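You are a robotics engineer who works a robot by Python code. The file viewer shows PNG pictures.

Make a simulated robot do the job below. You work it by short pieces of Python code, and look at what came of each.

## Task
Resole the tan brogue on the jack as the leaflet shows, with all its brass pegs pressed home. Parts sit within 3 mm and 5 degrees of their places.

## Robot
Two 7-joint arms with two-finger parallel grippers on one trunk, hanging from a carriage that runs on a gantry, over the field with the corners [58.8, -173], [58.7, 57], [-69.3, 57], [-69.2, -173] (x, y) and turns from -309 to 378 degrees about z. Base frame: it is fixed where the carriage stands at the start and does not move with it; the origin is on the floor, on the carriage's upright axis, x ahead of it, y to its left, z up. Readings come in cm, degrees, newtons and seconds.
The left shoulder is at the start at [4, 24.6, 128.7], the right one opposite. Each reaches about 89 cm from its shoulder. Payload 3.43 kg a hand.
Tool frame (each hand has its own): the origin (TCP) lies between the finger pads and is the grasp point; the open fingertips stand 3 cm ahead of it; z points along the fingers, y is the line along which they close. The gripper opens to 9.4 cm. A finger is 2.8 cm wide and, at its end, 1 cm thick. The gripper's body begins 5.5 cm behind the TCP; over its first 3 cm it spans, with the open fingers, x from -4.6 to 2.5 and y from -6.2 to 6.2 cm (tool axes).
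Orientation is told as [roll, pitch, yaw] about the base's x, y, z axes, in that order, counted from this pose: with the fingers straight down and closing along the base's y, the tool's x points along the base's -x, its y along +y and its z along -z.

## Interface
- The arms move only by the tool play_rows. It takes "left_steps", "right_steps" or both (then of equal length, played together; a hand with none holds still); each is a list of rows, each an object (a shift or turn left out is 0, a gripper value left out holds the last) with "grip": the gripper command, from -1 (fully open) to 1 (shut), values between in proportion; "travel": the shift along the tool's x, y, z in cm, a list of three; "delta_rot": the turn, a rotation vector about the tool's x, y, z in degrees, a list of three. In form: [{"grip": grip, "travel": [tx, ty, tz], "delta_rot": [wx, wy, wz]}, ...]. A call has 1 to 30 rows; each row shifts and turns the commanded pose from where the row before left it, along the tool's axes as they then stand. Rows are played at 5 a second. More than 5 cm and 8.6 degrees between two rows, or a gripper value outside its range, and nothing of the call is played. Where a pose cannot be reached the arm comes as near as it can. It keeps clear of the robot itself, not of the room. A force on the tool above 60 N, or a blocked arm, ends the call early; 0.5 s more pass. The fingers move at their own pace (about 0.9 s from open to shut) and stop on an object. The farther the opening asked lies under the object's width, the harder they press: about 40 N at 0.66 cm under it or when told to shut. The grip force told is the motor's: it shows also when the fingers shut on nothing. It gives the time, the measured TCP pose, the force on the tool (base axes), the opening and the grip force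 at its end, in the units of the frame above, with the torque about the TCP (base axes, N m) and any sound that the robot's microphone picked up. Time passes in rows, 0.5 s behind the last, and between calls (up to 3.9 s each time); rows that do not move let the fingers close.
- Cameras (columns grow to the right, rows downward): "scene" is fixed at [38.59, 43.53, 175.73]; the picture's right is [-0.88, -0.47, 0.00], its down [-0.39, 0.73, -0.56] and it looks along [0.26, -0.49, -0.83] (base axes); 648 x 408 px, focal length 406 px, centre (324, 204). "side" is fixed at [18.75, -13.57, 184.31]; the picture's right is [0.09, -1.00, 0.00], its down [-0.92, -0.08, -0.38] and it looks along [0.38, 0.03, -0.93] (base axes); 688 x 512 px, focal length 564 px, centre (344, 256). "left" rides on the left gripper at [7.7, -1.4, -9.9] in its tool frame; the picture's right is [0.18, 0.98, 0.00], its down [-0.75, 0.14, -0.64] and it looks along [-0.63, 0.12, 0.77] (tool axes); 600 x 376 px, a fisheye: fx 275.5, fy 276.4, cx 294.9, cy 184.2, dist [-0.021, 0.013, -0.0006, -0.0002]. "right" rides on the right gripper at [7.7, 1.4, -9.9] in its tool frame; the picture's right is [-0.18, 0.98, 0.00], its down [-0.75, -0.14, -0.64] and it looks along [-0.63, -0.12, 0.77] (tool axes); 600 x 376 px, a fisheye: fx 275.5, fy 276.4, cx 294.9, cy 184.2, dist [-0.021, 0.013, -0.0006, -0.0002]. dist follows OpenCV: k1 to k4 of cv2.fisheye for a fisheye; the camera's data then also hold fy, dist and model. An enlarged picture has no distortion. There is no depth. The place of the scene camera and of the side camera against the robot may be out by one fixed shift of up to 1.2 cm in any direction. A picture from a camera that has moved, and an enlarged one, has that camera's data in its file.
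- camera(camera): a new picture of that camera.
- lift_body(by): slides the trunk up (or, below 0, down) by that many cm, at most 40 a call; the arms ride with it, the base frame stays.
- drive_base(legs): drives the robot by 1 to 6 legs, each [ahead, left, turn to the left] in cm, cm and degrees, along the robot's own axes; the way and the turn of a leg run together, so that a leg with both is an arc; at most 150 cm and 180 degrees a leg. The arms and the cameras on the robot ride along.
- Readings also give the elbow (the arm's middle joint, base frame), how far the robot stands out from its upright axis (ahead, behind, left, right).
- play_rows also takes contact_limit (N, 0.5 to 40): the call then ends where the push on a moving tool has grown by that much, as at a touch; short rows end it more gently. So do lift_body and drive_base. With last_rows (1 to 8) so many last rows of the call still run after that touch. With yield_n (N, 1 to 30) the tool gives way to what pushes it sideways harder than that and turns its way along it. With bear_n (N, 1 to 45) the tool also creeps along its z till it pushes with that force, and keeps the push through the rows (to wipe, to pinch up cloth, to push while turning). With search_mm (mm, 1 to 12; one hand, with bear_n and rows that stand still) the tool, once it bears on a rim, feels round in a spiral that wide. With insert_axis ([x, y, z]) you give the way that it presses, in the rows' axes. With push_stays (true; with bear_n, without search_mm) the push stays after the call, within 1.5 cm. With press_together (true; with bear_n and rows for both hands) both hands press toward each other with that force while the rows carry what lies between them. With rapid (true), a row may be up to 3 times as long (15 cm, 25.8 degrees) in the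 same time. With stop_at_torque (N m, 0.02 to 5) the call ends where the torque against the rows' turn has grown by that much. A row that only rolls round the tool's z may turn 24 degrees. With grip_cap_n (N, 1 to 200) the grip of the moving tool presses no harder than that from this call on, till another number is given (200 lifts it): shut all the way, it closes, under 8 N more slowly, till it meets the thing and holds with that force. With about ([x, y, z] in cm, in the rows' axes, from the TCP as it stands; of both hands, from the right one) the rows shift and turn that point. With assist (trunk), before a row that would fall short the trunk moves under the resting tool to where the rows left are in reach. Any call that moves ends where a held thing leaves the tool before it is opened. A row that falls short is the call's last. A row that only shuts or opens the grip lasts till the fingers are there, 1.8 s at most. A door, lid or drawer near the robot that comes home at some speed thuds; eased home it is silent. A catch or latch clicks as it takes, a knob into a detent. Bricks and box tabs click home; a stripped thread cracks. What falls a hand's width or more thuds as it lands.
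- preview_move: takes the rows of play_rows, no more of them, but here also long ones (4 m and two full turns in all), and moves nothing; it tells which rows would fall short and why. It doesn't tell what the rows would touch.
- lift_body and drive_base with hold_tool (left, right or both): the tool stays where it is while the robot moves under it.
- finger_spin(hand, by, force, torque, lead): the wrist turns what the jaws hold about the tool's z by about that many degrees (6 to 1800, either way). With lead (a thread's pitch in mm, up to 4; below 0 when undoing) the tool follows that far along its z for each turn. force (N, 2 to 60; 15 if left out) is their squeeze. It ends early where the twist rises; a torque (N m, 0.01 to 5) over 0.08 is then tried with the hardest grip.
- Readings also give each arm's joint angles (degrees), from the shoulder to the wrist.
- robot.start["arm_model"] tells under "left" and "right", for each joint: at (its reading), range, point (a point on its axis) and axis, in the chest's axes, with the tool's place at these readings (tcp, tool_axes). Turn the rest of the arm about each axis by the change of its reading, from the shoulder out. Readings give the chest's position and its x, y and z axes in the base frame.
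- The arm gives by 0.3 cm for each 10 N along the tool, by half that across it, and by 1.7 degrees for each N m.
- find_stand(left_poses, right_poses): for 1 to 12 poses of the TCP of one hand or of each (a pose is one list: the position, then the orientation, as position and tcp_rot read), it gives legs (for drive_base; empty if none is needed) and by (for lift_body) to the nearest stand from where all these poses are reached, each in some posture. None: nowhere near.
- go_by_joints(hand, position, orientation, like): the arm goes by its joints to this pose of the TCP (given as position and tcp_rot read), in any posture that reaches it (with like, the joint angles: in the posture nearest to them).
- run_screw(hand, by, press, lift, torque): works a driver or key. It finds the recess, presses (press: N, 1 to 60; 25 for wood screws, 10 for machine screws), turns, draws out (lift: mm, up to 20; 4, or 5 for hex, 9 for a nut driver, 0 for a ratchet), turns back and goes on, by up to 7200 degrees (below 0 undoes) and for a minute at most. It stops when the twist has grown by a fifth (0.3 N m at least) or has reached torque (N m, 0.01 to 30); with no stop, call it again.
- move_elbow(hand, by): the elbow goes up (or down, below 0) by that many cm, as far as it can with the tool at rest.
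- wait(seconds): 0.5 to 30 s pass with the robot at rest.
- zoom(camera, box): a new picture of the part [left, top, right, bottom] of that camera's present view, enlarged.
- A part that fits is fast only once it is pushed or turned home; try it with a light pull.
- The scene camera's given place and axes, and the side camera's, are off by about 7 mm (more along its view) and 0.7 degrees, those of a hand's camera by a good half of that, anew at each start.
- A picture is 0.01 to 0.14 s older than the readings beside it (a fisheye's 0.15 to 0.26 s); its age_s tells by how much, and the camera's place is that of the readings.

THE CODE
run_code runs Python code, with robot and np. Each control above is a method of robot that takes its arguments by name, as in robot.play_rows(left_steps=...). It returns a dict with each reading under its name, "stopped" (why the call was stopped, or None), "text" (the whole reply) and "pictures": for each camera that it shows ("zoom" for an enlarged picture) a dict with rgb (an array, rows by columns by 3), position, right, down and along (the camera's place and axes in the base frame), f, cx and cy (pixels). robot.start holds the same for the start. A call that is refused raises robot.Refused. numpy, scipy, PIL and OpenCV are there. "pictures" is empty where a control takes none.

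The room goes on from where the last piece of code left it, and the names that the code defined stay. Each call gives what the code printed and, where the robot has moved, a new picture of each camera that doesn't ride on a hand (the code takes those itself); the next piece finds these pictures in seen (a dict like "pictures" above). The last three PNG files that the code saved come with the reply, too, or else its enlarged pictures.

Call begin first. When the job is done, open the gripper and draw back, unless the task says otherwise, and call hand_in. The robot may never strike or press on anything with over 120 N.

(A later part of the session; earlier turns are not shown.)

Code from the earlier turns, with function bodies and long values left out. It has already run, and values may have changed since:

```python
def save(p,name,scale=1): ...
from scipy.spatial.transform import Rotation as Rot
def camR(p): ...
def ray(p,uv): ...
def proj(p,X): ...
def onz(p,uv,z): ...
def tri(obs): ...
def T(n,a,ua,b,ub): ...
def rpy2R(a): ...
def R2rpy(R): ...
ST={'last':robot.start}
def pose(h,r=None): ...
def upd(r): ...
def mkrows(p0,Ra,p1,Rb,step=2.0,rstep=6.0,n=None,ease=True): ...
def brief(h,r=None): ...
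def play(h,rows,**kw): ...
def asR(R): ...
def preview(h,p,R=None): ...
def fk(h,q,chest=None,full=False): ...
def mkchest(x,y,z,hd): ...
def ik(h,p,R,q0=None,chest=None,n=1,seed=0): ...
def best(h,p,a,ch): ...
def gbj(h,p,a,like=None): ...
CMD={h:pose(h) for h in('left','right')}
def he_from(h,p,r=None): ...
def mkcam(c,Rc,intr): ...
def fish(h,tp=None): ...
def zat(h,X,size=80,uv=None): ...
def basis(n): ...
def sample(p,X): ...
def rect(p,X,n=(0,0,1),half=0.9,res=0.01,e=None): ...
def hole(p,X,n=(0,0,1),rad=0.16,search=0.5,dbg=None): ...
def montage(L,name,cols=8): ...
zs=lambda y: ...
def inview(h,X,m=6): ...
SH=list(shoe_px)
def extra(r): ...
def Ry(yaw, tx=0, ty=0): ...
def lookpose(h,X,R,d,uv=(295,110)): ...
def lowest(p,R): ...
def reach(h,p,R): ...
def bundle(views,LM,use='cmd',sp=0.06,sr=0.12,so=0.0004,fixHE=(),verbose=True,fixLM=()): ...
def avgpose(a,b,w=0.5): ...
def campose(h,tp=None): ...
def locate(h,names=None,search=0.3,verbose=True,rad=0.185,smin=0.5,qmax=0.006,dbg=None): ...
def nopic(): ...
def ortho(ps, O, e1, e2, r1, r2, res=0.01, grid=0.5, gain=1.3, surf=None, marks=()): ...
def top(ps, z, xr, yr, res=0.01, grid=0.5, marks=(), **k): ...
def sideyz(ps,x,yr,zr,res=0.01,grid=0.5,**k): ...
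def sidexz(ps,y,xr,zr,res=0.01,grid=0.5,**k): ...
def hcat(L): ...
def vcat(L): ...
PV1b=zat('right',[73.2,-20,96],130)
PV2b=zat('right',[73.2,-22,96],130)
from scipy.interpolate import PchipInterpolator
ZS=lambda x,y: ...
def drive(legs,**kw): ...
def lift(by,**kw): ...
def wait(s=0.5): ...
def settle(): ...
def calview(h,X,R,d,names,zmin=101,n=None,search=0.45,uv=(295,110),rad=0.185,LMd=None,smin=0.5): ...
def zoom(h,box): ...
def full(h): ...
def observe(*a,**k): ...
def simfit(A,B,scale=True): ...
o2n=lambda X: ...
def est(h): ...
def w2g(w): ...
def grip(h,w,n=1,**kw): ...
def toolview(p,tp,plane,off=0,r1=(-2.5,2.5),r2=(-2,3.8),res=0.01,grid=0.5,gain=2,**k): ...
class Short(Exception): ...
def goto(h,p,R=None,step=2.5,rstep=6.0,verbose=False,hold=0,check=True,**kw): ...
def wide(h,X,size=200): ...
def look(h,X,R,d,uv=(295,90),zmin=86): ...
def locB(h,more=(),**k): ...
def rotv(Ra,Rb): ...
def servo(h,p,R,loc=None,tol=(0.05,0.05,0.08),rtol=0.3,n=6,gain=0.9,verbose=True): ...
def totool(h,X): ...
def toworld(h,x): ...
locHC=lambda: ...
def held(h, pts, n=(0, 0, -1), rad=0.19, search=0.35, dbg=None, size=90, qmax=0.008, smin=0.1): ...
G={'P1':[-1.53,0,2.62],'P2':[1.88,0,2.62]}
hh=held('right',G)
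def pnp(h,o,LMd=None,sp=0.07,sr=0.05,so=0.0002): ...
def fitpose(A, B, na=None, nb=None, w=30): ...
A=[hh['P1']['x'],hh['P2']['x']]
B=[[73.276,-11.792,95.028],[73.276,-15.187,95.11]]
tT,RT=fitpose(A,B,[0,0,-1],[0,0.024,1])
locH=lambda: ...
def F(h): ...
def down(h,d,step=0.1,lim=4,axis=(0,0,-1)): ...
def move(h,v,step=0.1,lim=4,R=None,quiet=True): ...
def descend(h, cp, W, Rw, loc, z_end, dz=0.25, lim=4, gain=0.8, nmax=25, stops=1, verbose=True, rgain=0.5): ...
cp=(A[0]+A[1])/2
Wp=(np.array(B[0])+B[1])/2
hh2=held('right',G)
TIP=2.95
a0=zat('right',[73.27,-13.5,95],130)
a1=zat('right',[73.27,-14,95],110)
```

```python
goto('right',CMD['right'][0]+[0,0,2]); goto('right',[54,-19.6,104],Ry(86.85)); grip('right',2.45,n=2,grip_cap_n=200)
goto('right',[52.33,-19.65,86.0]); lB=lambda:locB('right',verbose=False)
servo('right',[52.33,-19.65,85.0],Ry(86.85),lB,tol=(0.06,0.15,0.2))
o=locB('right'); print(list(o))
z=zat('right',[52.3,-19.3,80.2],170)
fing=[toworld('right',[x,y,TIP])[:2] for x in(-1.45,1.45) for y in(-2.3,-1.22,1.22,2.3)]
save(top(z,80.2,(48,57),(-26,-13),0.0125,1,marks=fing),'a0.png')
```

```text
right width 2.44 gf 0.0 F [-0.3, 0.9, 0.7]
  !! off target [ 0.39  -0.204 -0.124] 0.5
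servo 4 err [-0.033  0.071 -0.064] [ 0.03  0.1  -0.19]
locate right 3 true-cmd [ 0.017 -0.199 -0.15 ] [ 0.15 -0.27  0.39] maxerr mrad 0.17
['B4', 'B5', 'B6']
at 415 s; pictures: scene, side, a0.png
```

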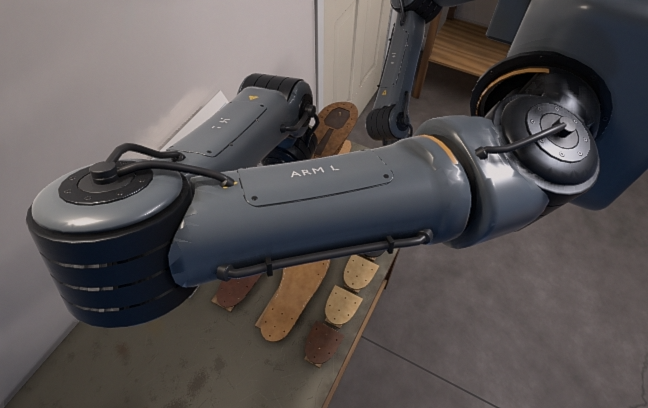

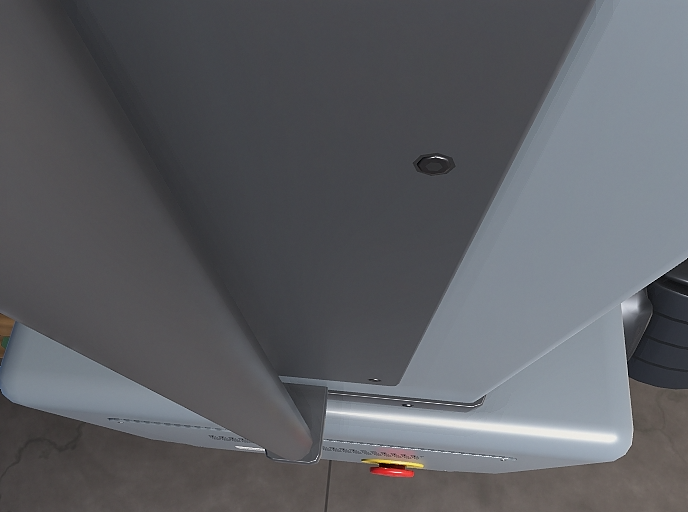

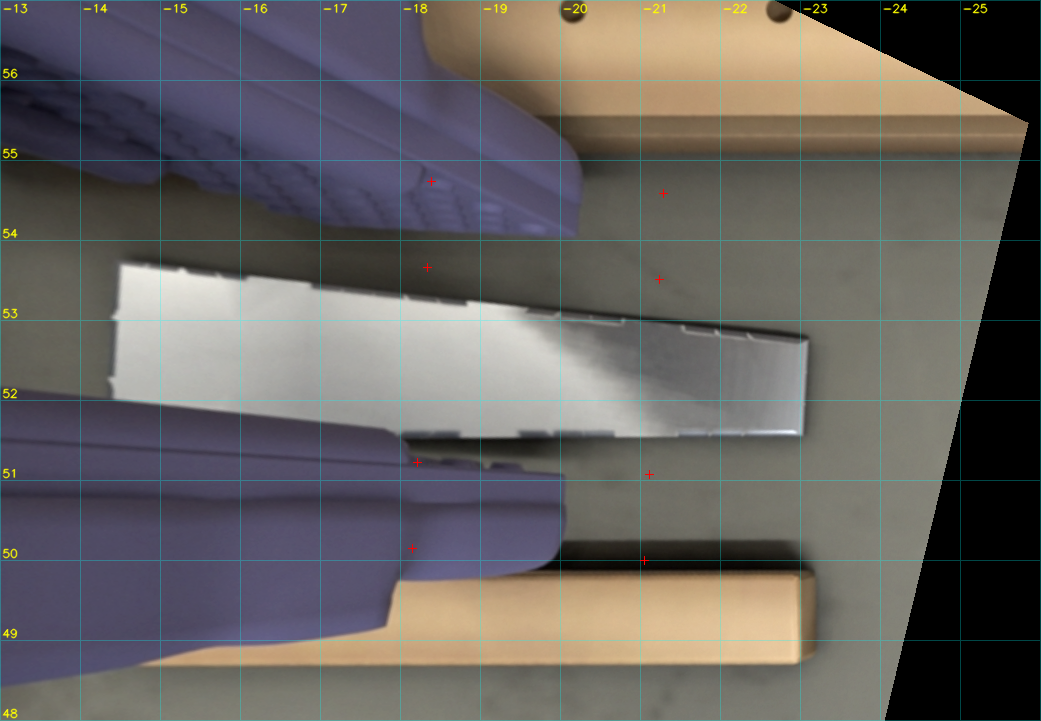

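```python
grip('right',2.1,n=3)
tipc=np.array([0,0,TIP])
X,ns=descend('right',tipc,[52.36,-19.68],Ry(86.85),lB,79.7,dz=lambda z:0.5 if z>80.7 else 0.2,lim=4)
print(X)
grip('right',0,n=2,grip_cap_n=20); settle(); brief('right'); lB(); print(toworld('right',tipc))
z=zat('right',[52.3,-19.3,80.2],170); save(top(z,80.2,(49,56),(-25,-13),0.0125,1),'a0.png')
```

```text
right width 2.11 gf 0.1 F [0.4, 0.2, 0.5]
 z 82.11 exy [-0.006  0.042] er [ 0.   0.1 -0.2] F [-0.4 -0.4  0.1]
 z 81.64 exy [-0.039  0.039] er [ 0.   0.1 -0.2] F [ 0.2  0.4 -0.2]
 z 81.09 exy [0.019 0.062] er [0.1 0.2 0.3] F [ 1.3 -0.7 -0.6]
 z 80.66 exy [0.144 0.023] er [ 0.1  0.1 -0.1] F [-0.1  0.1  0.2]
 z 80.42 exy [-0.041  0.061] er [ 0.1  0.1 -0.1] F [ 0.4  0.5 -0.5]
 z 80.25 exy [ 0.023 -0.071] er [ 0.1  0.1 -0.1] F [-0.1  1.   0.3]
 z 80.10 exy [ 0.014 -0.065] er [ 0.1  0.1 -0.1] F [0.1 0.  0.4]
 contact
 z 80.03 exy [-0.045 -0.002] er [ 0.1  0.1 -0.1] F [ 0.   0.3 -0.2]
[ 52.405 -19.678  80.028]
right width 1.62 gf 17.9 F [0.0, 0.2, 1.0]
right pos [52.53, -19.62, 82.98] rot [-0.1, 0.1, 86.9] F [0.3, 0.0, 0.4] T [0.01, 0.06, 0.02] w 1.62 gf 17.4 q [56.8, 16.6, -126.0, 98.2, -47.5, -37.5, 80.4] stop None
[ 52.393 -19.666  80.014]
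at 430 s; pictures: scene, side, a0.png
```

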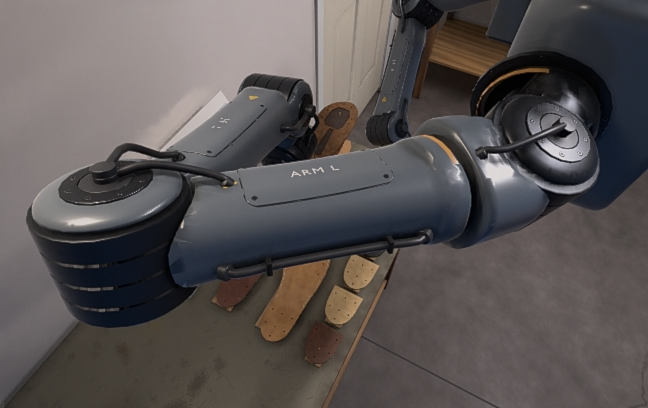

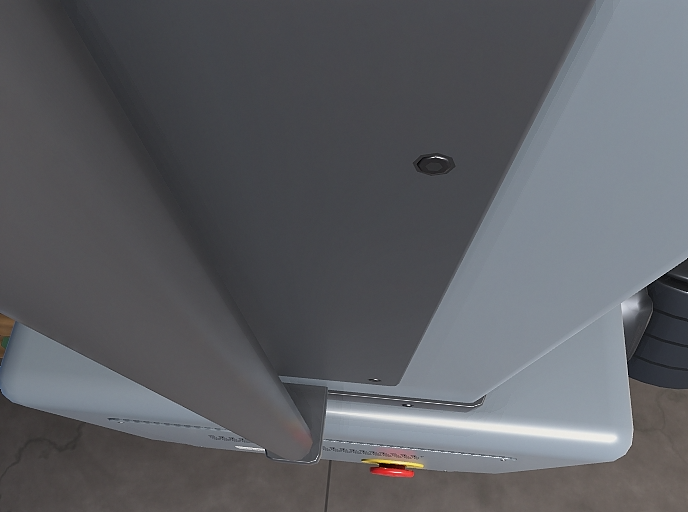

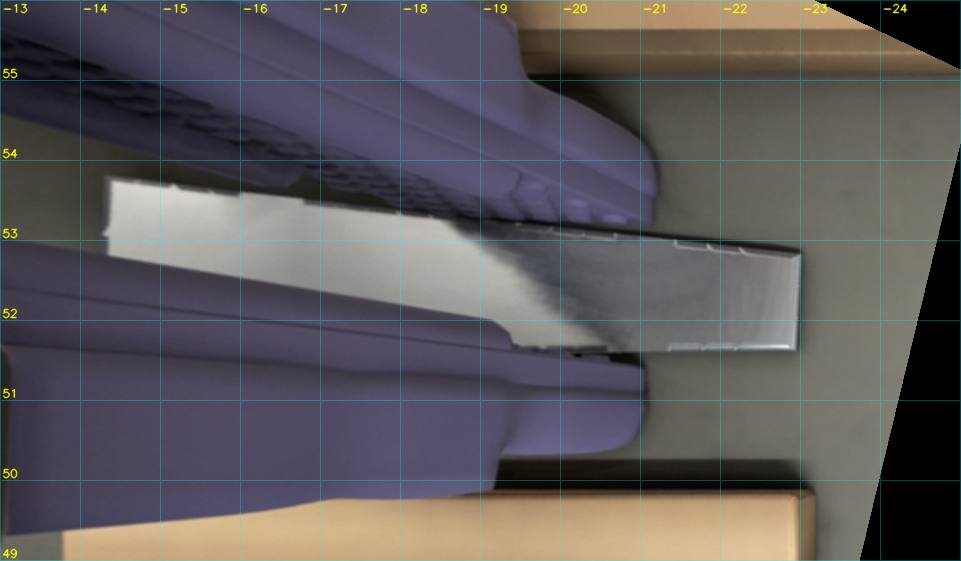

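```python
z0=z; goto('right',CMD['right'][0]+[0,0,3],step=0.7)
z=zat('right',toworld('right',[0,0,2.75]),170)
def tooltop(p,zt,xr,yr,res=0.01,grid=0.5,tp=None,**k):
    t,R=tp or p['tpe']; return ortho(p,t+R[:,2]*zt,R[:,0],R[:,1],xr,yr,res,grid,**k)
_z1=zoom
def zoom(h,box):
    d=_z1(h,box); d['tpe']=est(h); return d
z['tpe']=est('right')
save(vcat([tooltop(z,2.75,(-6,4),(-1.6,1.6),0.007,gain=1.2)]),'a0.png'); brief('right')
goto('right',[54,-19.6,106]); 
look('right',[73.27,-20.6,96],Ry(90,0,10),20,(295,45),zmin=100.5) if False else None
```

```text
right pos [52.56, -19.7, 85.88] rot [-0.1, 0.1, 86.9] F [-0.5, 0.5, -0.6] T [-0.01, -0.01, 0.0] w 1.65 gf 17.7 q [59.1, 18.2, -123.9, 103.8, -52.7, -38.4, 84.6] stop None
at 435 s; pictures: scene, side, a0.png
```

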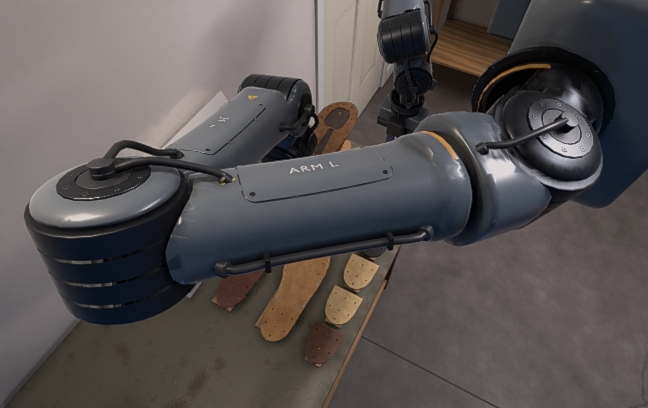

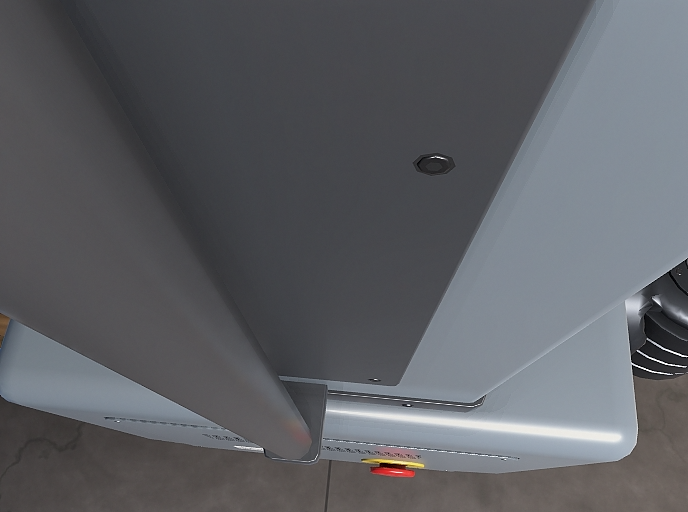

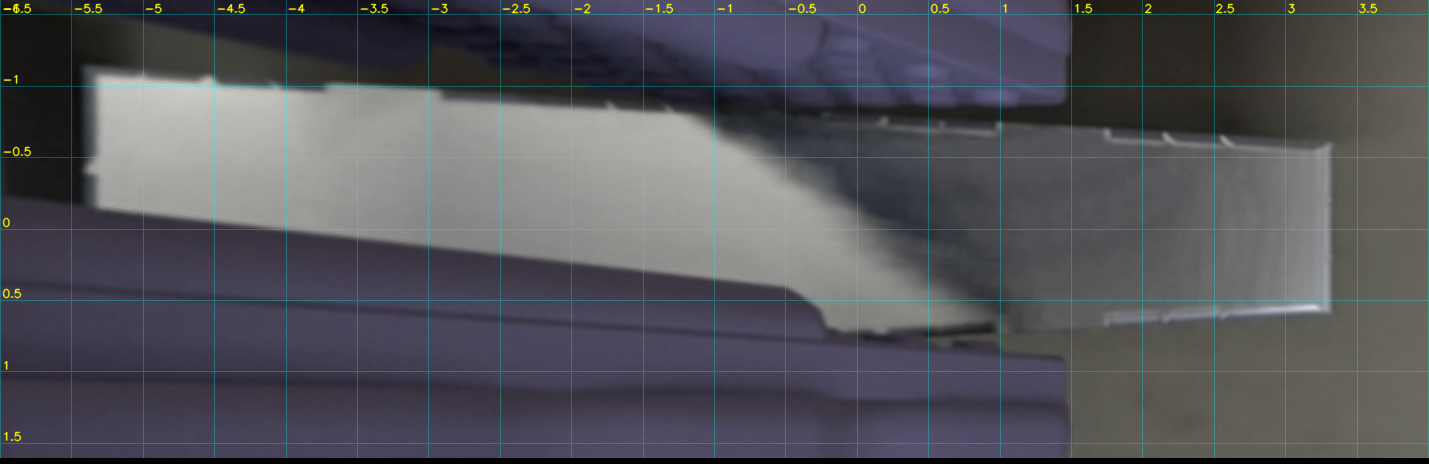

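```python
e1=np.array([-0.5,-8.52,0])/8.52
I=ortho([PV1b],[74.39,-16.33,0],e1,[0,0,1],(-1,9.5),(97.5,94.3),0.008,0.5,gain=2)
J=ortho([PV2b],[74.39,-16.33,0],e1,[0,0,1],(-1,9.5),(97.5,94.3),0.008,0.5,gain=2)
save(vcat([I,J]),'a0.png')
```

```text
at 435 s; pictures: a0.png
```

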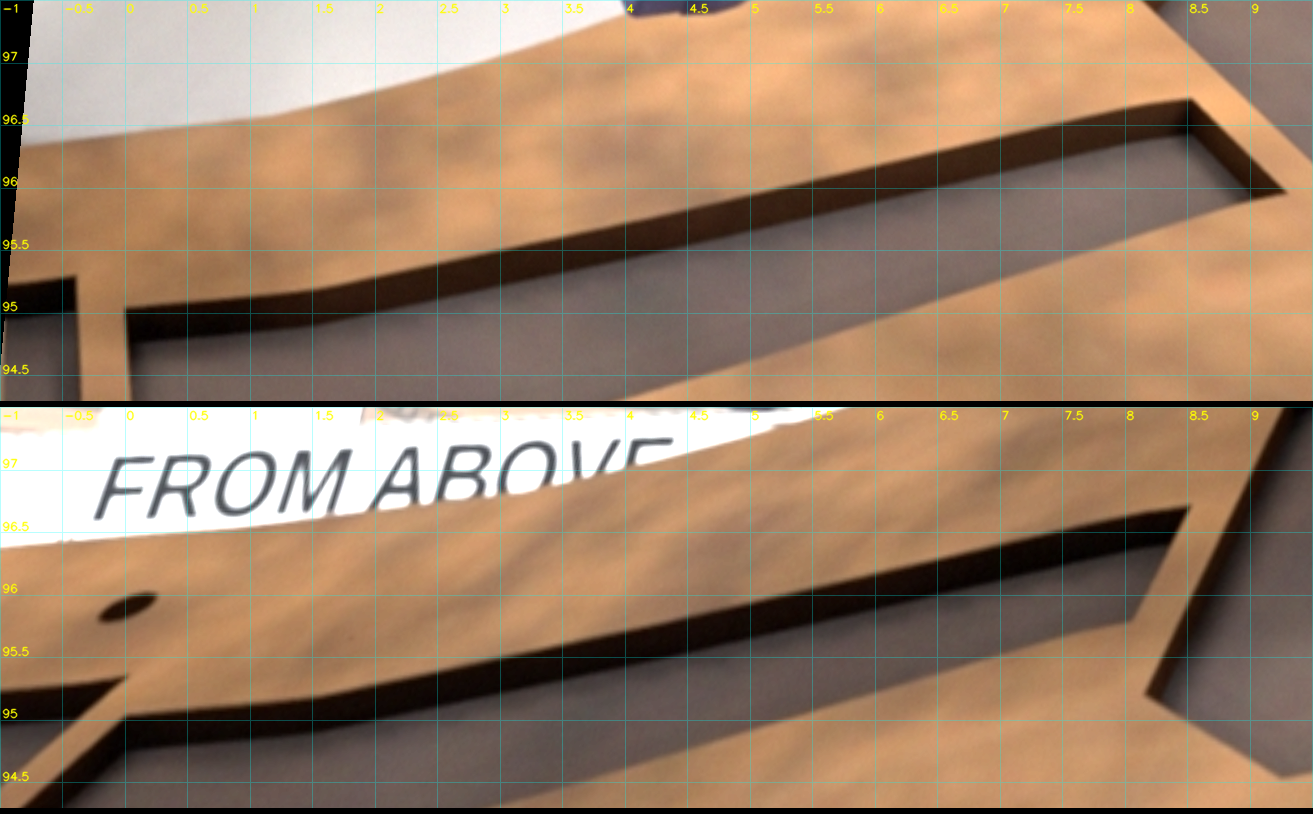

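```python
zprof=PchipInterpolator([-37,-34.97,-30.38,-27.18,-24.83,-23.33,-21.33,-19.33,-17.83,-16.33,-15.19,-11.79,-9.49,-8],[96.15,96.56,97.106,97.144,96.88,96.56,96.10,95.65,95.34,95.20,95.11,95.03,94.97,94.94])
Rs=Rot.from_euler('x',-12.9,degrees=True).as_matrix()@Ry(90); print(Rs[:,2],Rs[:,0])
cpS=np.array([3.31,0,2.75]); WS=np.array([73.272,-24.77,97.08])
goto('right',[66,-21,104],Rs); goto('right',WS+[0,0,2.5]-Rs@cpS,Rs)
lS=lambda:locate('right',SH,verbose=False)
o=locate('right'); print(list(o))
X,ns=descend('right',cpS,WS,Rs,lS,97.35,dz=lambda z:0.6 if z>98.2 else 0.25,lim=4)
z=zat('right',[73.27,-21,96.3],190); save(top(z,lambda x,y:zprof(y),(70.5,76),(-27,-15),0.008),'a0.png')
```

```text
[ 0.    -0.223 -0.975] [-0.    -0.975  0.223]
locate right 3 true-cmd [ 0.073 -0.308 -0.004] [0.21 0.   0.05] maxerr mrad 0.11
['S1f', 'S1n', 'S2f']
 z 99.56 exy [-0.077  0.301] er [-0.2 -0.  -0. ] F [-0.5 -0.1  0.6]
 z 98.99 exy [-0.005 -0.107] er [-0.2  0.  -0. ] F [-0.6 -0.3  0.4]
 z 98.52 exy [-0.002 -0.177] er [-0.2  0.  -0. ] F [-0.3 -0.5 -1.5]
 z 97.89 exy [-0.115  0.03 ] er [-0.2  0.  -0.1] F [ 0.  -0.3 -0.6]
 z 97.63 exy [0.062 0.03 ] er [-0.2  0.  -0.1] F [-0.1  0.4  0.1]
 z 97.37 exy [-0.157 -0.114] er [-0.2  0.  -0.1] F [-0.6  0.  -1.4]
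at 448 s; pictures: scene, side, a0.png
```

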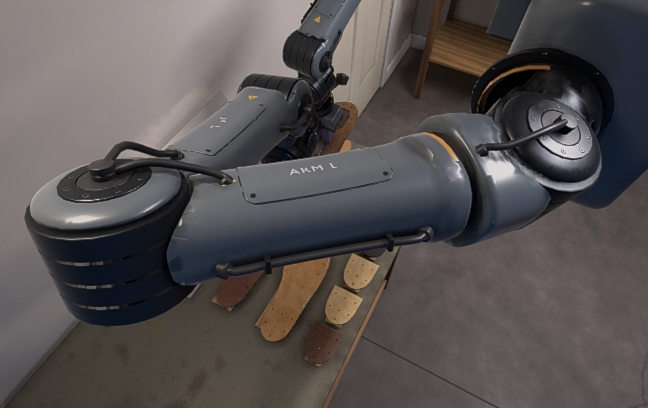

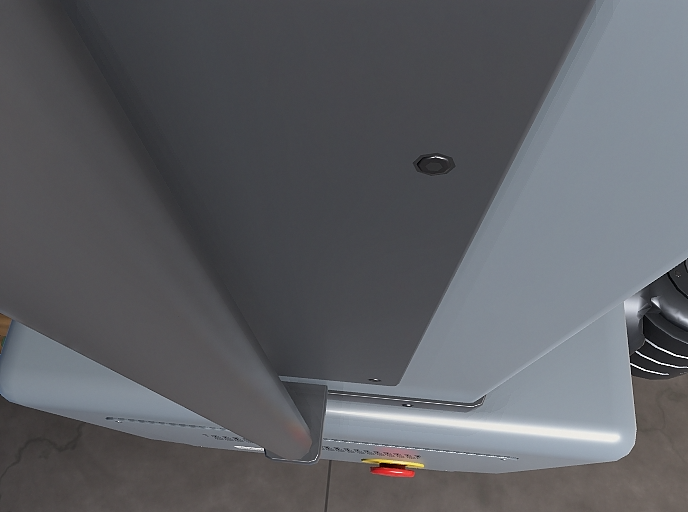

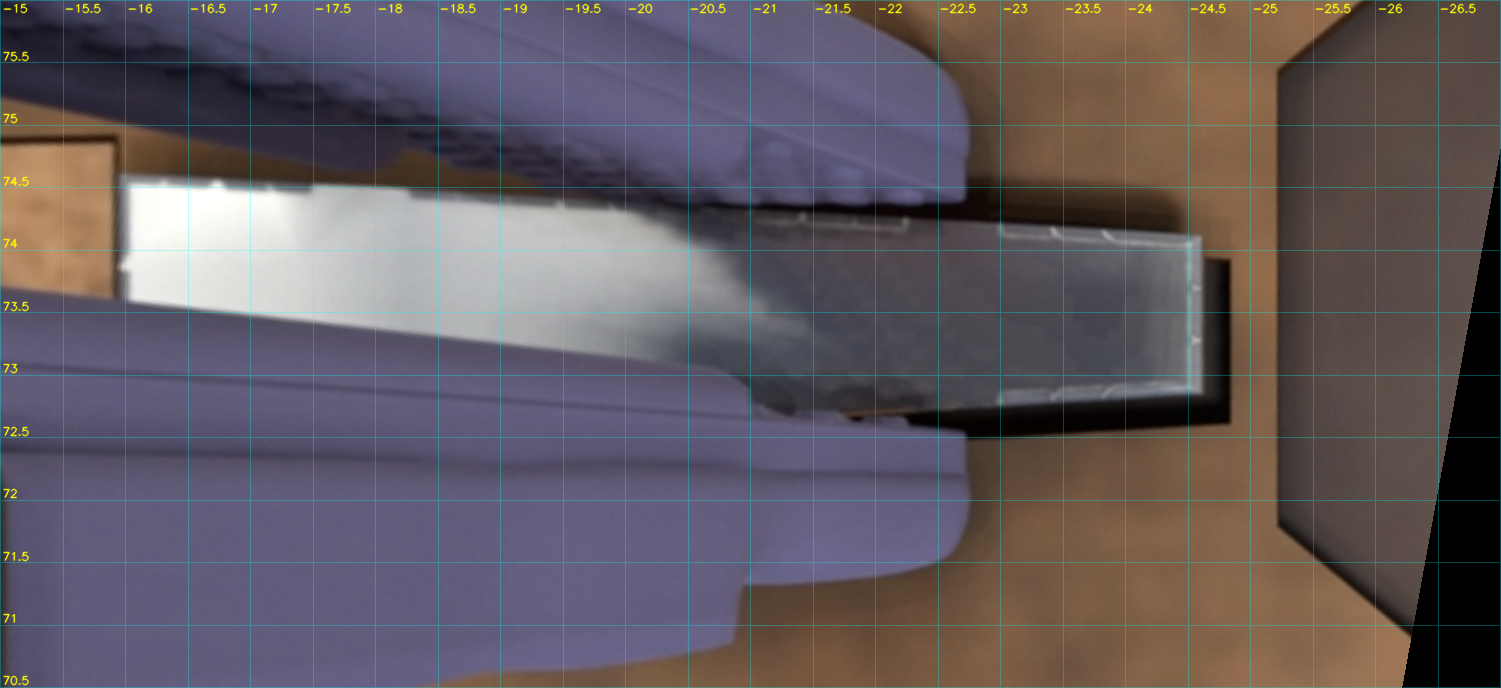

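```python
move('right',[0,0,0.8],lim=None,step=0.4)
lS=lambda:locate('right',['S1f','S1n','S2f'],verbose=False)
def logp():
    settle(); lS(); return est('right')[0].copy()
p0=logp(); c0=CMD['right'][0].copy()
for ax in(0,1):
    for d in[0.05]*4+[-0.05]*6+[0.05]*2:
        v=np.zeros(3); v[ax]=d; move('right',v,lim=None); p=logp(); print(ax,d,'cmd',(CMD['right'][0]-c0).round(2),'true',(p-p0).round(3),ST['last']['right_joint angles'],ST['last']['chest position'])
nopic()
```

```text
0 0.05 cmd [0.05 0.   0.  ] true [ 0.048 -0.087 -0.002] [88.3, 8.1, -124.5, 91.3, -67.9, -3.9, 83.5] [30.79, -10.92, 145.31]
0 0.05 cmd [0.1 0.  0. ] true [ 0.048 -0.085  0.001] [88.3, 8.1, -124.5, 91.3, -67.9, -3.9, 83.5] [30.79, -10.92, 145.31]
0 0.05 cmd [0.15 0.   0.  ] true [ 0.127 -0.035 -0.012] [88.3, 8.0, -124.5, 91.0, -67.9, -3.8, 83.4] [30.79, -10.92, 145.31]
0 0.05 cmd [0.2 0.  0. ] true [ 0.213  0.013 -0.017] [88.3, 7.9, -124.5, 90.8, -67.9, -3.7, 83.3] [30.79, -10.92, 145.31]
0 -0.05 cmd [0.15 0.   0.  ] true [ 0.081  0.057 -0.122] [88.1, 7.8, -124.5, 90.9, -67.9, -3.9, 83.4] [30.79, -10.92, 145.31]
0 -0.05 cmd [0.1 0.  0. ] true [ 0.078  0.055 -0.031] [88.2, 7.9, -124.5, 91.0, -68.0, -3.9, 83.5] [30.79, -10.92, 145.31]
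0 -0.05 cmd [0.05 0.   0.  ] true [-0.007  0.005 -0.042] [88.2, 8.0, -124.5, 91.2, -68.0, -4.0, 83.6] [30.79, -10.92, 145.31]
0 -0.05 cmd [0. 0. 0.] true [-0.096 -0.041 -0.052] [88.2, 8.1, -124.5, 91.5, -68.0, -4.1, 83.7] [30.79, -10.92, 145.31]
0 -0.05 cmd [-0.05  0.    0.  ] true [-0.232  0.004 -0.15 ] [88.0, 8.0, -124.5, 91.5, -67.9, -4.2, 83.9] [30.79, -10.92, 145.31]
0 -0.05 cmd [-0.1  0.   0. ] true [-0.234  0.001 -0.068] [88.1, 8.1, -124.4, 91.7, -68.0, -4.2, 83.9] [30.79, -10.92, 145.31]
0 0.05 cmd [-0.05  0.    0.  ] true [-0.175 -0.013 -0.028] [88.2, 8.1, -124.4, 91.6, -68.1, -4.2, 83.8] [30.79, -10.92, 145.31]
0 0.05 cmd [0. 0. 0.] true [-0.038 -0.056 -0.031] [88.2, 8.1, -124.4, 91.4, -68.0, -4.1, 83.6] [30.79, -10.92, 145.31]
1 0.05 cmd [0.   0.05 0.  ] true [-0.039 -0.052 -0.031] [88.2, 8.1, -124.4, 91.4, -68.0, -4.1, 83.6] [30.79, -10.92, 145.31]
1 0.05 cmd [0.  0.1 0. ] true [-0.09   0.038 -0.043] [88.1, 8.0, -124.4, 91.3, -68.1, -4.1, 83.7] [30.79, -10.92, 145.31]
1 0.05 cmd [0.   0.15 0.  ] true [-0.009  0.084 -0.054] [88.1, 7.9, -124.3, 91.1, -68.1, -4.0, 83.6] [30.79, -10.92, 145.31]
1 0.05 cmd [0.  0.2 0. ] true [-0.057  0.175 -0.065] [88.1, 7.8, -124.3, 91.1, -68.1, -4.0, 83.7] [30.79, -10.92, 145.31]
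1 -0.05 cmd [0.   0.15 0.  ] true [-0.004  0.083 -0.061] [88.1, 7.9, -124.3, 91.1, -68.1, -4.0, 83.6] [30.79, -10.92, 145.31]
1 -0.05 cmd [0.  0.1 0. ] true [ 0.04  -0.004 -0.073] [88.1, 8.0, -124.4, 91.1, -68.0, -4.0, 83.4] [30.79, -10.92, 145.31]
1 -0.05 cmd [0.   0.05 0.  ] true [-0.005 -0.014 -0.14 ] [88.0, 8.0, -124.4, 91.1, -68.0, -4.1, 83.4] [30.79, -10.92, 145.31]
1 -0.05 cmd [0. 0. 0.] true [ 0.042 -0.102 -0.143] [88.0, 8.1, -124.4, 91.1, -68.0, -4.1, 83.3] [30.79, -10.92, 145.31]
1 -0.05 cmd [ 0.   -0.05  0.  ] true [ 0.039 -0.102 -0.05 ] [88.1, 8.2, -124.4, 91.2, -68.0, -4.1, 83.4] [30.79, -10.92, 145.31]
1 -0.05 cmd [ 0.  -0.1  0. ] true [ 0.038 -0.099 -0.051] [88.1, 8.2, -124.4, 91.2, -68.0, -4.1, 83.4] [30.79, -10.92, 145.31]
1 0.05 cmd [ 0.   -0.05  0.  ] true [ 0.038 -0.099 -0.051] [88.1, 8.2, -124.4, 91.2, -68.0, -4.1, 83.4] [30.79, -10.92, 145.31]
1 0.05 cmd [0. 0. 0.] true [-0.01  -0.012 -0.163] [88.0, 8.0, -124.4, 91.1, -68.0, -4.1, 83.4] [30.79, -10.92, 145.31]
at 480 s; pictures: scene, side, none.png
```

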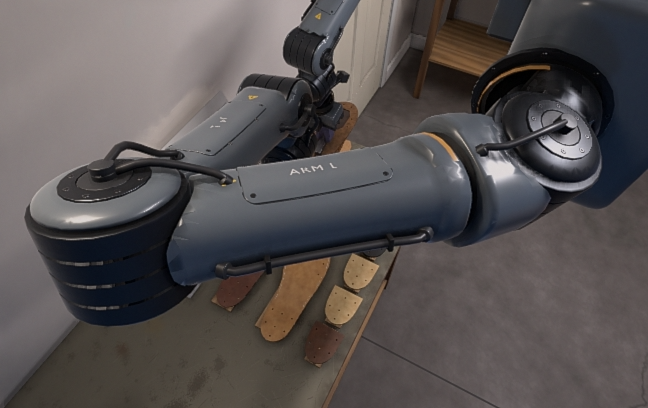

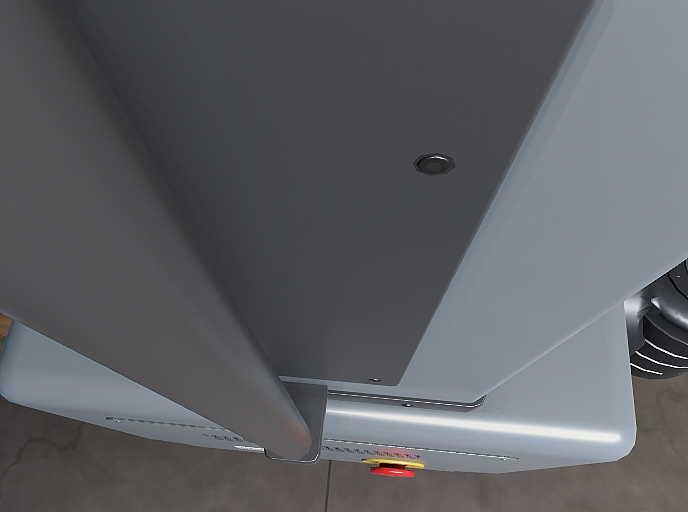

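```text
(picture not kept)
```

```python
rng=np.random.RandomState(1)
def align(h,cp,W,Rw,loc,tol=(0.035,0.035,0.08),rtol=(0.7,0.7,0.3),n=14,lim=4,verbose=True,meas=None,b0=None):
    # put the tool point cp at W; the bias (true-cmd) is averaged over the tries
    cp=np.array(cp,float); W=np.array(W,float); bs=[] if b0 is None else [b0]; rs=[]; tol=np.broadcast_to(tol,3); rtol=np.broadcast_to(rtol,3)
    for i in range(n+1):
        settle()
        if meas is None: loc(); X=toworld(h,cp)
        else: X=meas()
        Rm=est(h)[1]; e=W-X; er=rotv(Rw,Rm)
        if ((np.abs(e)<=tol).all() and (np.abs(er)<=rtol).all()) or i==n: break
        bs.append(X-(CMD[h][0]+CMD[h][1]@cp)); rs.append(rotv(Rm,CMD[h][1])); b=np.mean(bs[-5:],0); rb=np.mean(rs[-5:],0)
        Rn=Rot.from_rotvec(np.radians(-rb+rng.randn(3)*0.05)).as_matrix()@Rw
        v=W-b-Rn@cp-CMD[h][0]+rng.randn(3)*0.015
        if not move(h,v,step=0.15 if np.linalg.norm(v)<1 else 0.4,lim=lim,R=Rn): print(' contact in align',F(h))
    if verbose: print('align',i,'err',e.round(3),er.round(2),'F',F(h))
    return e,er
align('right',cpS,WS+[0,0,0.55],Rs,lS,tol=(0.06,0.06,0.1),n=4)
e,er=align('right',cpS,WS+[0,-0.005,0.08],Rs,lS,tol=(0.03,0.025,0.06),rtol=(0.5,0.5,0.25),n=20)
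z=zat('right',[73.27,-21,96.3],190); save(top(z,lambda x,y:zprof(y)+0.28,(71.5,75),(-27,-15),0.008),'a0.png')
```

```text
align 4 err [0.118 0.007 0.007] [ 0.1   0.2  -0.04] F [ 0.7 -0.9 -0.8]
align 4 err [-0.03  -0.003 -0.018] [ 0.3  -0.1  -0.02] F [-0.5 -0.5 -0.5]
at 492 s; pictures: scene, side, a0.png
```

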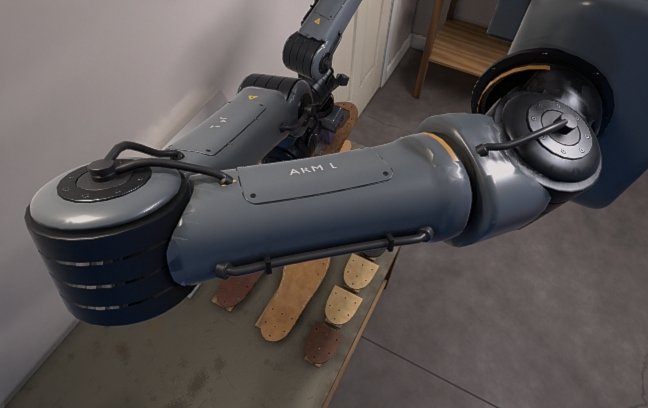

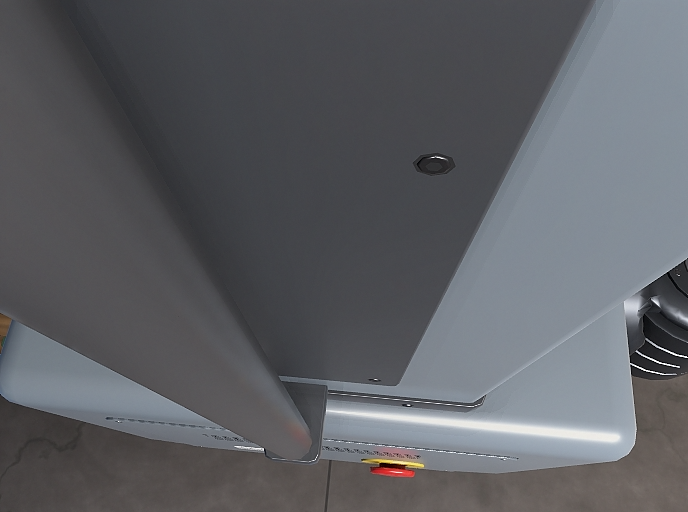

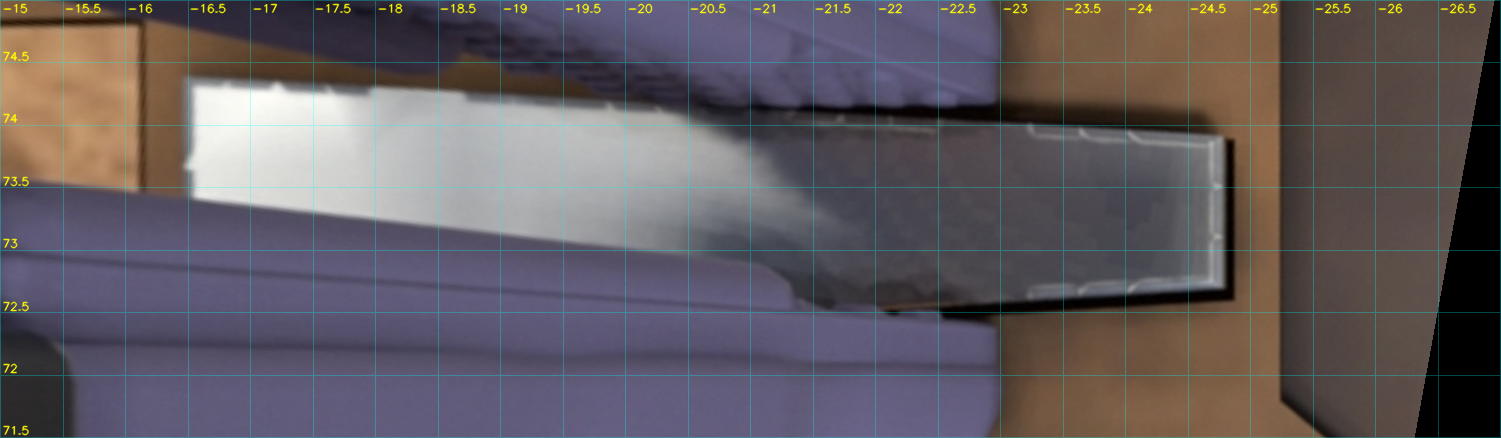

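```python
grip('right',2.6,n=3); move('right',[0,0.3,1.5],lim=None,step=0.5); grip('right',7); goto('right',CMD['right'][0]+[0,0,3]); locate('right')
z=zat('right',[73.27,-20.6,96.3],150); a=top(z,lambda x,y:zprof(y),(71,75.5),(-26,-15),0.008)
goto('right',[68,-21,106],Ry(30,0,-20)); locate('right'); z=zat('right',[73.27,-20.6,96.3],150); b=top(z,lambda x,y:zprof(y),(71,75.5),(-26,-15),0.008)
save(vcat([a,b]),'a0.png')
```

```text
right width 2.62 gf 0.1 F [-0.2, 0.3, -0.4]
right width 7.03 gf 0.0 F [0.6, -0.3, -0.6]
locate right 6 true-cmd [-0.034  0.023 -0.044] [ 0.06 -0.36  0.21] maxerr mrad 0.19
locate right 8 true-cmd [ 0.209  0.043 -0.077] [0.25 0.06 0.11] maxerr mrad 0.19
at 501 s; pictures: scene, side, a0.png
```

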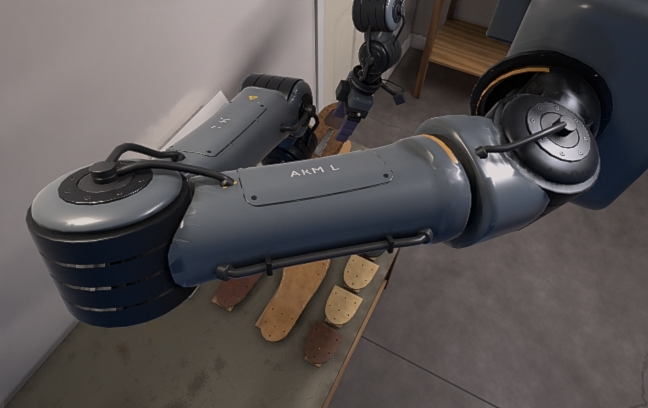

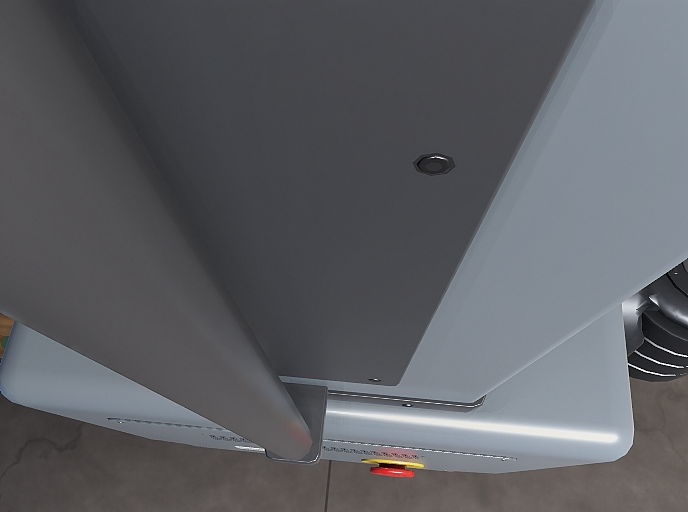

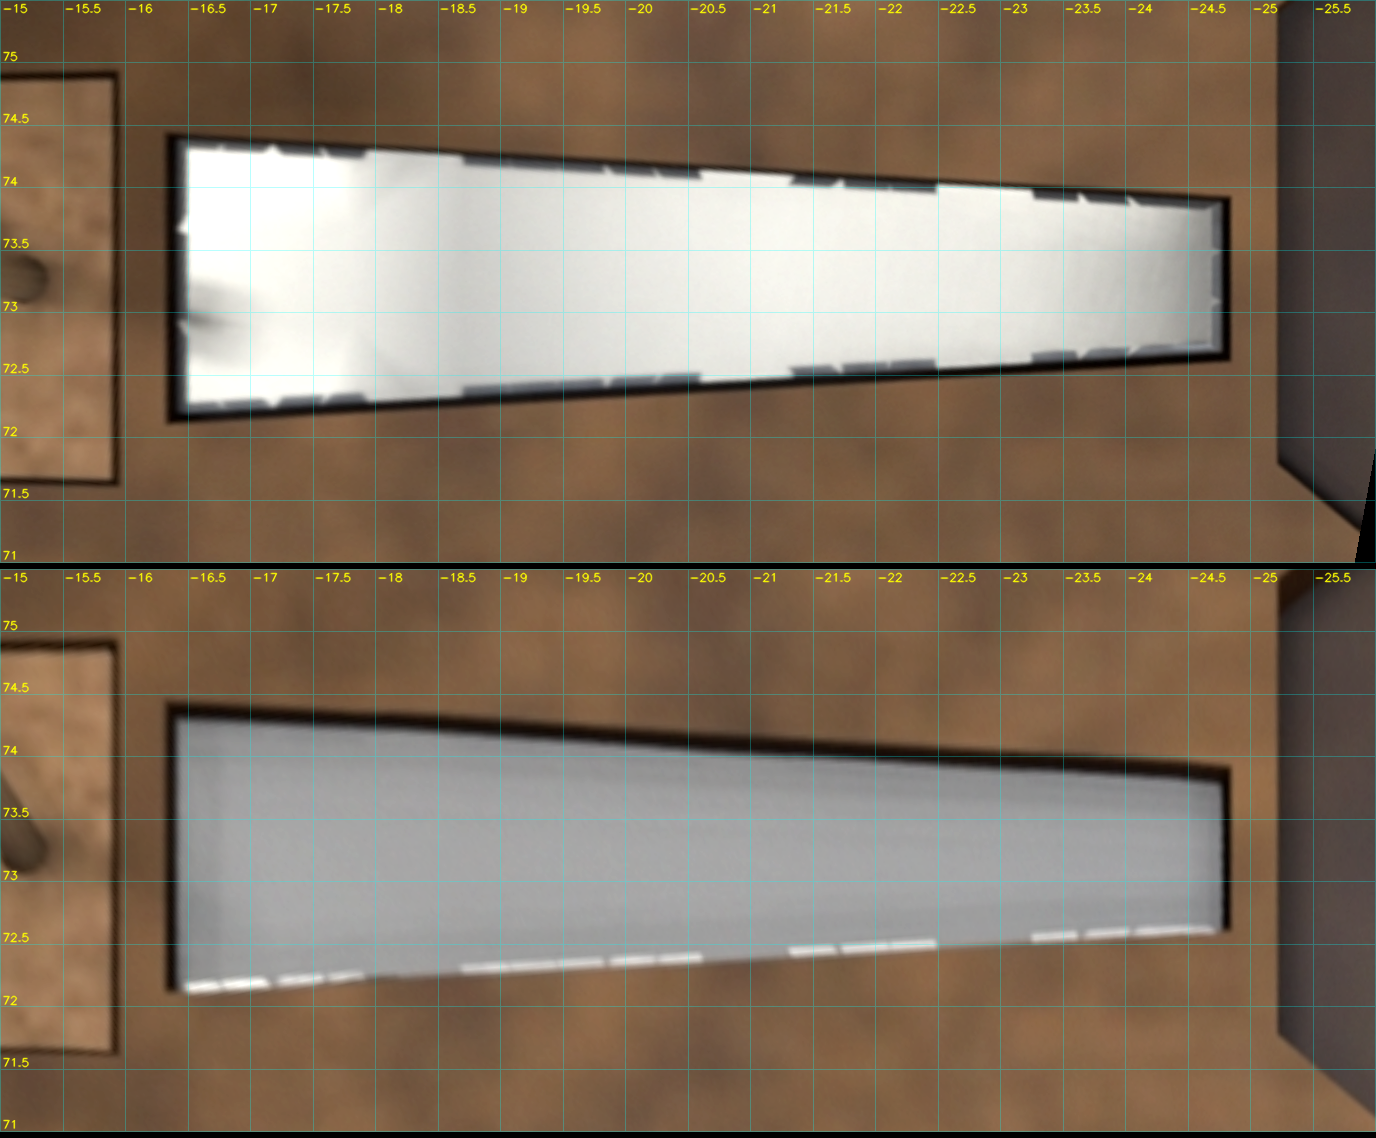

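```python
goto('right',[66,-30,108],Ry(90)); goto('right',[68,-50,104],Ry(90))
cor=np.array([1.45,0,TIP]); Rc_=Ry(98.67,0,-50); Rr_=Ry(90,0,-50)
P=[(np.array([73.9,-33.5,80.0])-Rc_@cor,Rc_),(np.array([75.4,-43.5,84.0])-Rc_@cor,Rc_),(np.array([57.7,-32.3,80.8])-Rr_@cor,Rr_),(np.array([57.7,-32.3,83.8]),Ry(90)),(np.array([73.6,-29.4,101]),Ry(90))]
for st in[(31,-11,145,0),(31,-11,132,0),(31,-25,132,0),(36,-25,135,0),(36,-15,135,0)]:
    ch=mkchest(*st); print(st)
    for p,a in P:
        b=best('right',p,a,ch); print('   ',p.round(1),None if b is None else (b[0].round(0),round(b[1]),b[2].round(0)))
nopic()
```

```text
(31, -11, 145, 0)
    [ 74.1 -34.8  83. ] (array([ 46.,  32., -95.,  40., -43.,  47.,   0.]), 38, array([ 57., -51., 124.]))
    [ 75.6 -44.8  87. ] (array([  53.,   37., -108.,   36.,  -41.,   62.,    1.]), 34, array([ 58., -53., 127.]))
    [ 57.7 -33.6  83.8] (array([ 16.,  56., -71.,  84., -31.,  21.,   6.]), 53, array([ 42., -62., 125.]))
    [ 57.7 -32.3  83.8] (array([ 29.,  46., -80., 100., -54., -44.,  35.]), 30, array([ 48., -58., 123.]))
    [ 73.6 -29.4 101. ] (array([  84.,   35., -114.,  103.,  -64.,  -11.,   66.]), 20, array([ 64., -53., 141.]))
(31, -11, 132, 0)
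    [ 74.1 -34.8  83. ] (array([ 52.,  52., -87.,  77., -48.,  34.,  13.]), 36, array([ 53., -61., 118.]))
    [ 75.6 -44.8  87. ] (array([ 64.,  57., -98.,  70., -53.,  47.,   6.]), 31, array([ 54., -62., 123.]))
    [ 57.7 -33.6  83.8] (array([ 11.,  72., -59., 111., -34.,  15.,  18.]), 33, array([ 39., -67., 119.]))
    [ 57.7 -32.3  83.8] (array([  66.,   49., -110.,  124.,  -65.,  -34.,   70.]), 19, array([ 57., -59., 121.]))
    [ 73.6 -29.4 101. ] (array([ 108.,   36., -121.,  115.,  -66.,    4.,   76.]), 18, array([ 63., -53., 139.]))
(31, -25, 132, 0)
    [ 74.1 -34.8  83. ] (array([ 49.,  41., -82.,  83., -45.,  19.,  23.]), 39, array([ 56., -70., 114.]))
    [ 75.6 -44.8  87. ] (array([ 56.,  52., -86.,  84., -48.,  30.,  20.]), 36, array([ 55., -74., 119.]))
    [ 57.7 -33.6  83.8] (array([ 14.,  54., -61., 114., -37.,  -4.,  23.]), 30, array([ 42., -76., 111.]))
    [ 57.7 -32.3  83.8] (array([  75.,   17., -120.,  116.,  -64.,  -27.,   96.]), 20, array([ 67., -57., 122.]))
    [ 73.6 -29.4 101. ] (array([ 107.,   13., -118.,  106.,  -62.,    9.,   91.]), 22, array([ 68., -55., 140.]))
(36, -25, 135, 0)
    [ 74.1 -34.8  83. ] (array([ 40.,  43., -78.,  87., -43.,  15.,  19.]), 41, array([ 58., -71., 115.]))
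    [ 75.6 -44.8  87. ] (array([ 47.,  55., -81.,  89., -46.,  25.,  18.]), 38, array([ 56., -76., 120.]))
    [ 57.7 -33.6  83.8] (array([  5.,  54., -61., 114., -32.,  -6.,  16.]), 30, array([ 43., -76., 113.]))
    [ 57.7 -32.3  83.8] (array([-15.,  20., -48., 119.,  16., -95., -55.]), 20, array([ 33., -59., 103.]))
    [ 73.6 -29.4 101. ] (array([ 103.,   13., -118.,  113.,  -62.,    2.,   98.]), 22, array([ 73., -55., 141.]))
(36, -15, 135, 0)
    [ 74.1 -34.8  83. ] (array([ 42.,  53., -80.,  84., -45.,  25.,  13.]), 39, array([ 56., -65., 118.]))
    [ 75.6 -44.8  87. ] (array([ 51.,  61., -87.,  81., -49.,  37.,   8.]), 35, array([ 55., -68., 123.]))
    [ 57.7 -33.6  83.8] (array([  4.,  68., -60., 113., -29.,   8.,  14.]), 31, array([ 43., -70., 120.]))
    [ 57.7 -32.3  83.8] (array([  58.,   41., -111.,  123.,  -65.,  -43.,   76.]), 19, array([ 63., -60., 120.]))
    [ 73.6 -29.4 101. ] (array([ 103.,   31., -120.,  121.,  -64.,   -2.,   87.]), 20, array([ 70., -55., 140.]))
at 506 s; pictures: scene, side, none.png
```

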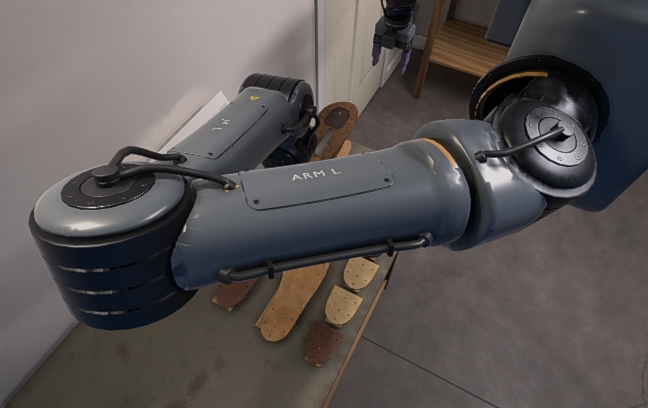

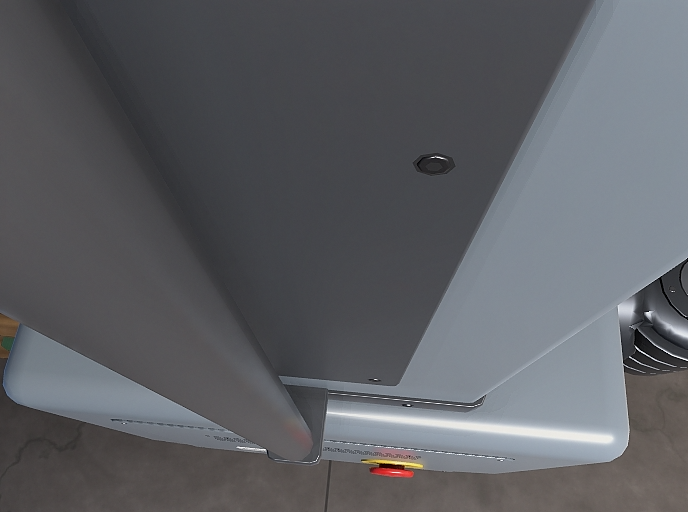

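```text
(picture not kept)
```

```python
grip('right',7.0)
ax=np.array([0.151,-0.989,0]); G0=np.array([73.9,-33.5,80.0])
goto('right',G0+ax*14+[0,0,12]-Rc_@cor,Rc_); goto('right',G0+ax*12+[0,0,2]-Rc_@cor,Rc_)
goto('right',G0+ax*5+[0,0,1.5]-Rc_@cor,Rc_,step=1,contact_limit=6); brief('right')
save(np.rot90(zat('right',[74,-34,81],200)['rgb'],2),'a0.png',1.2)
goto('left',[56,8,108],Ry(270))
```

```text
right width 7.03 gf 0.0 F [0.0, 0.1, -0.1]
right pos [75.16, -39.86, 84.55] rot [-0.2, -50.2, 99.2] F [-0.2, -0.3, 0.9] T [0.03, -0.02, 0.03] w 7.03 gf 0.1 q [53.2, 35.3, -113.9, 42.3, -23.9, 57.5, 16.5] stop None
at 516 s; pictures: scene, side, a0.png
```

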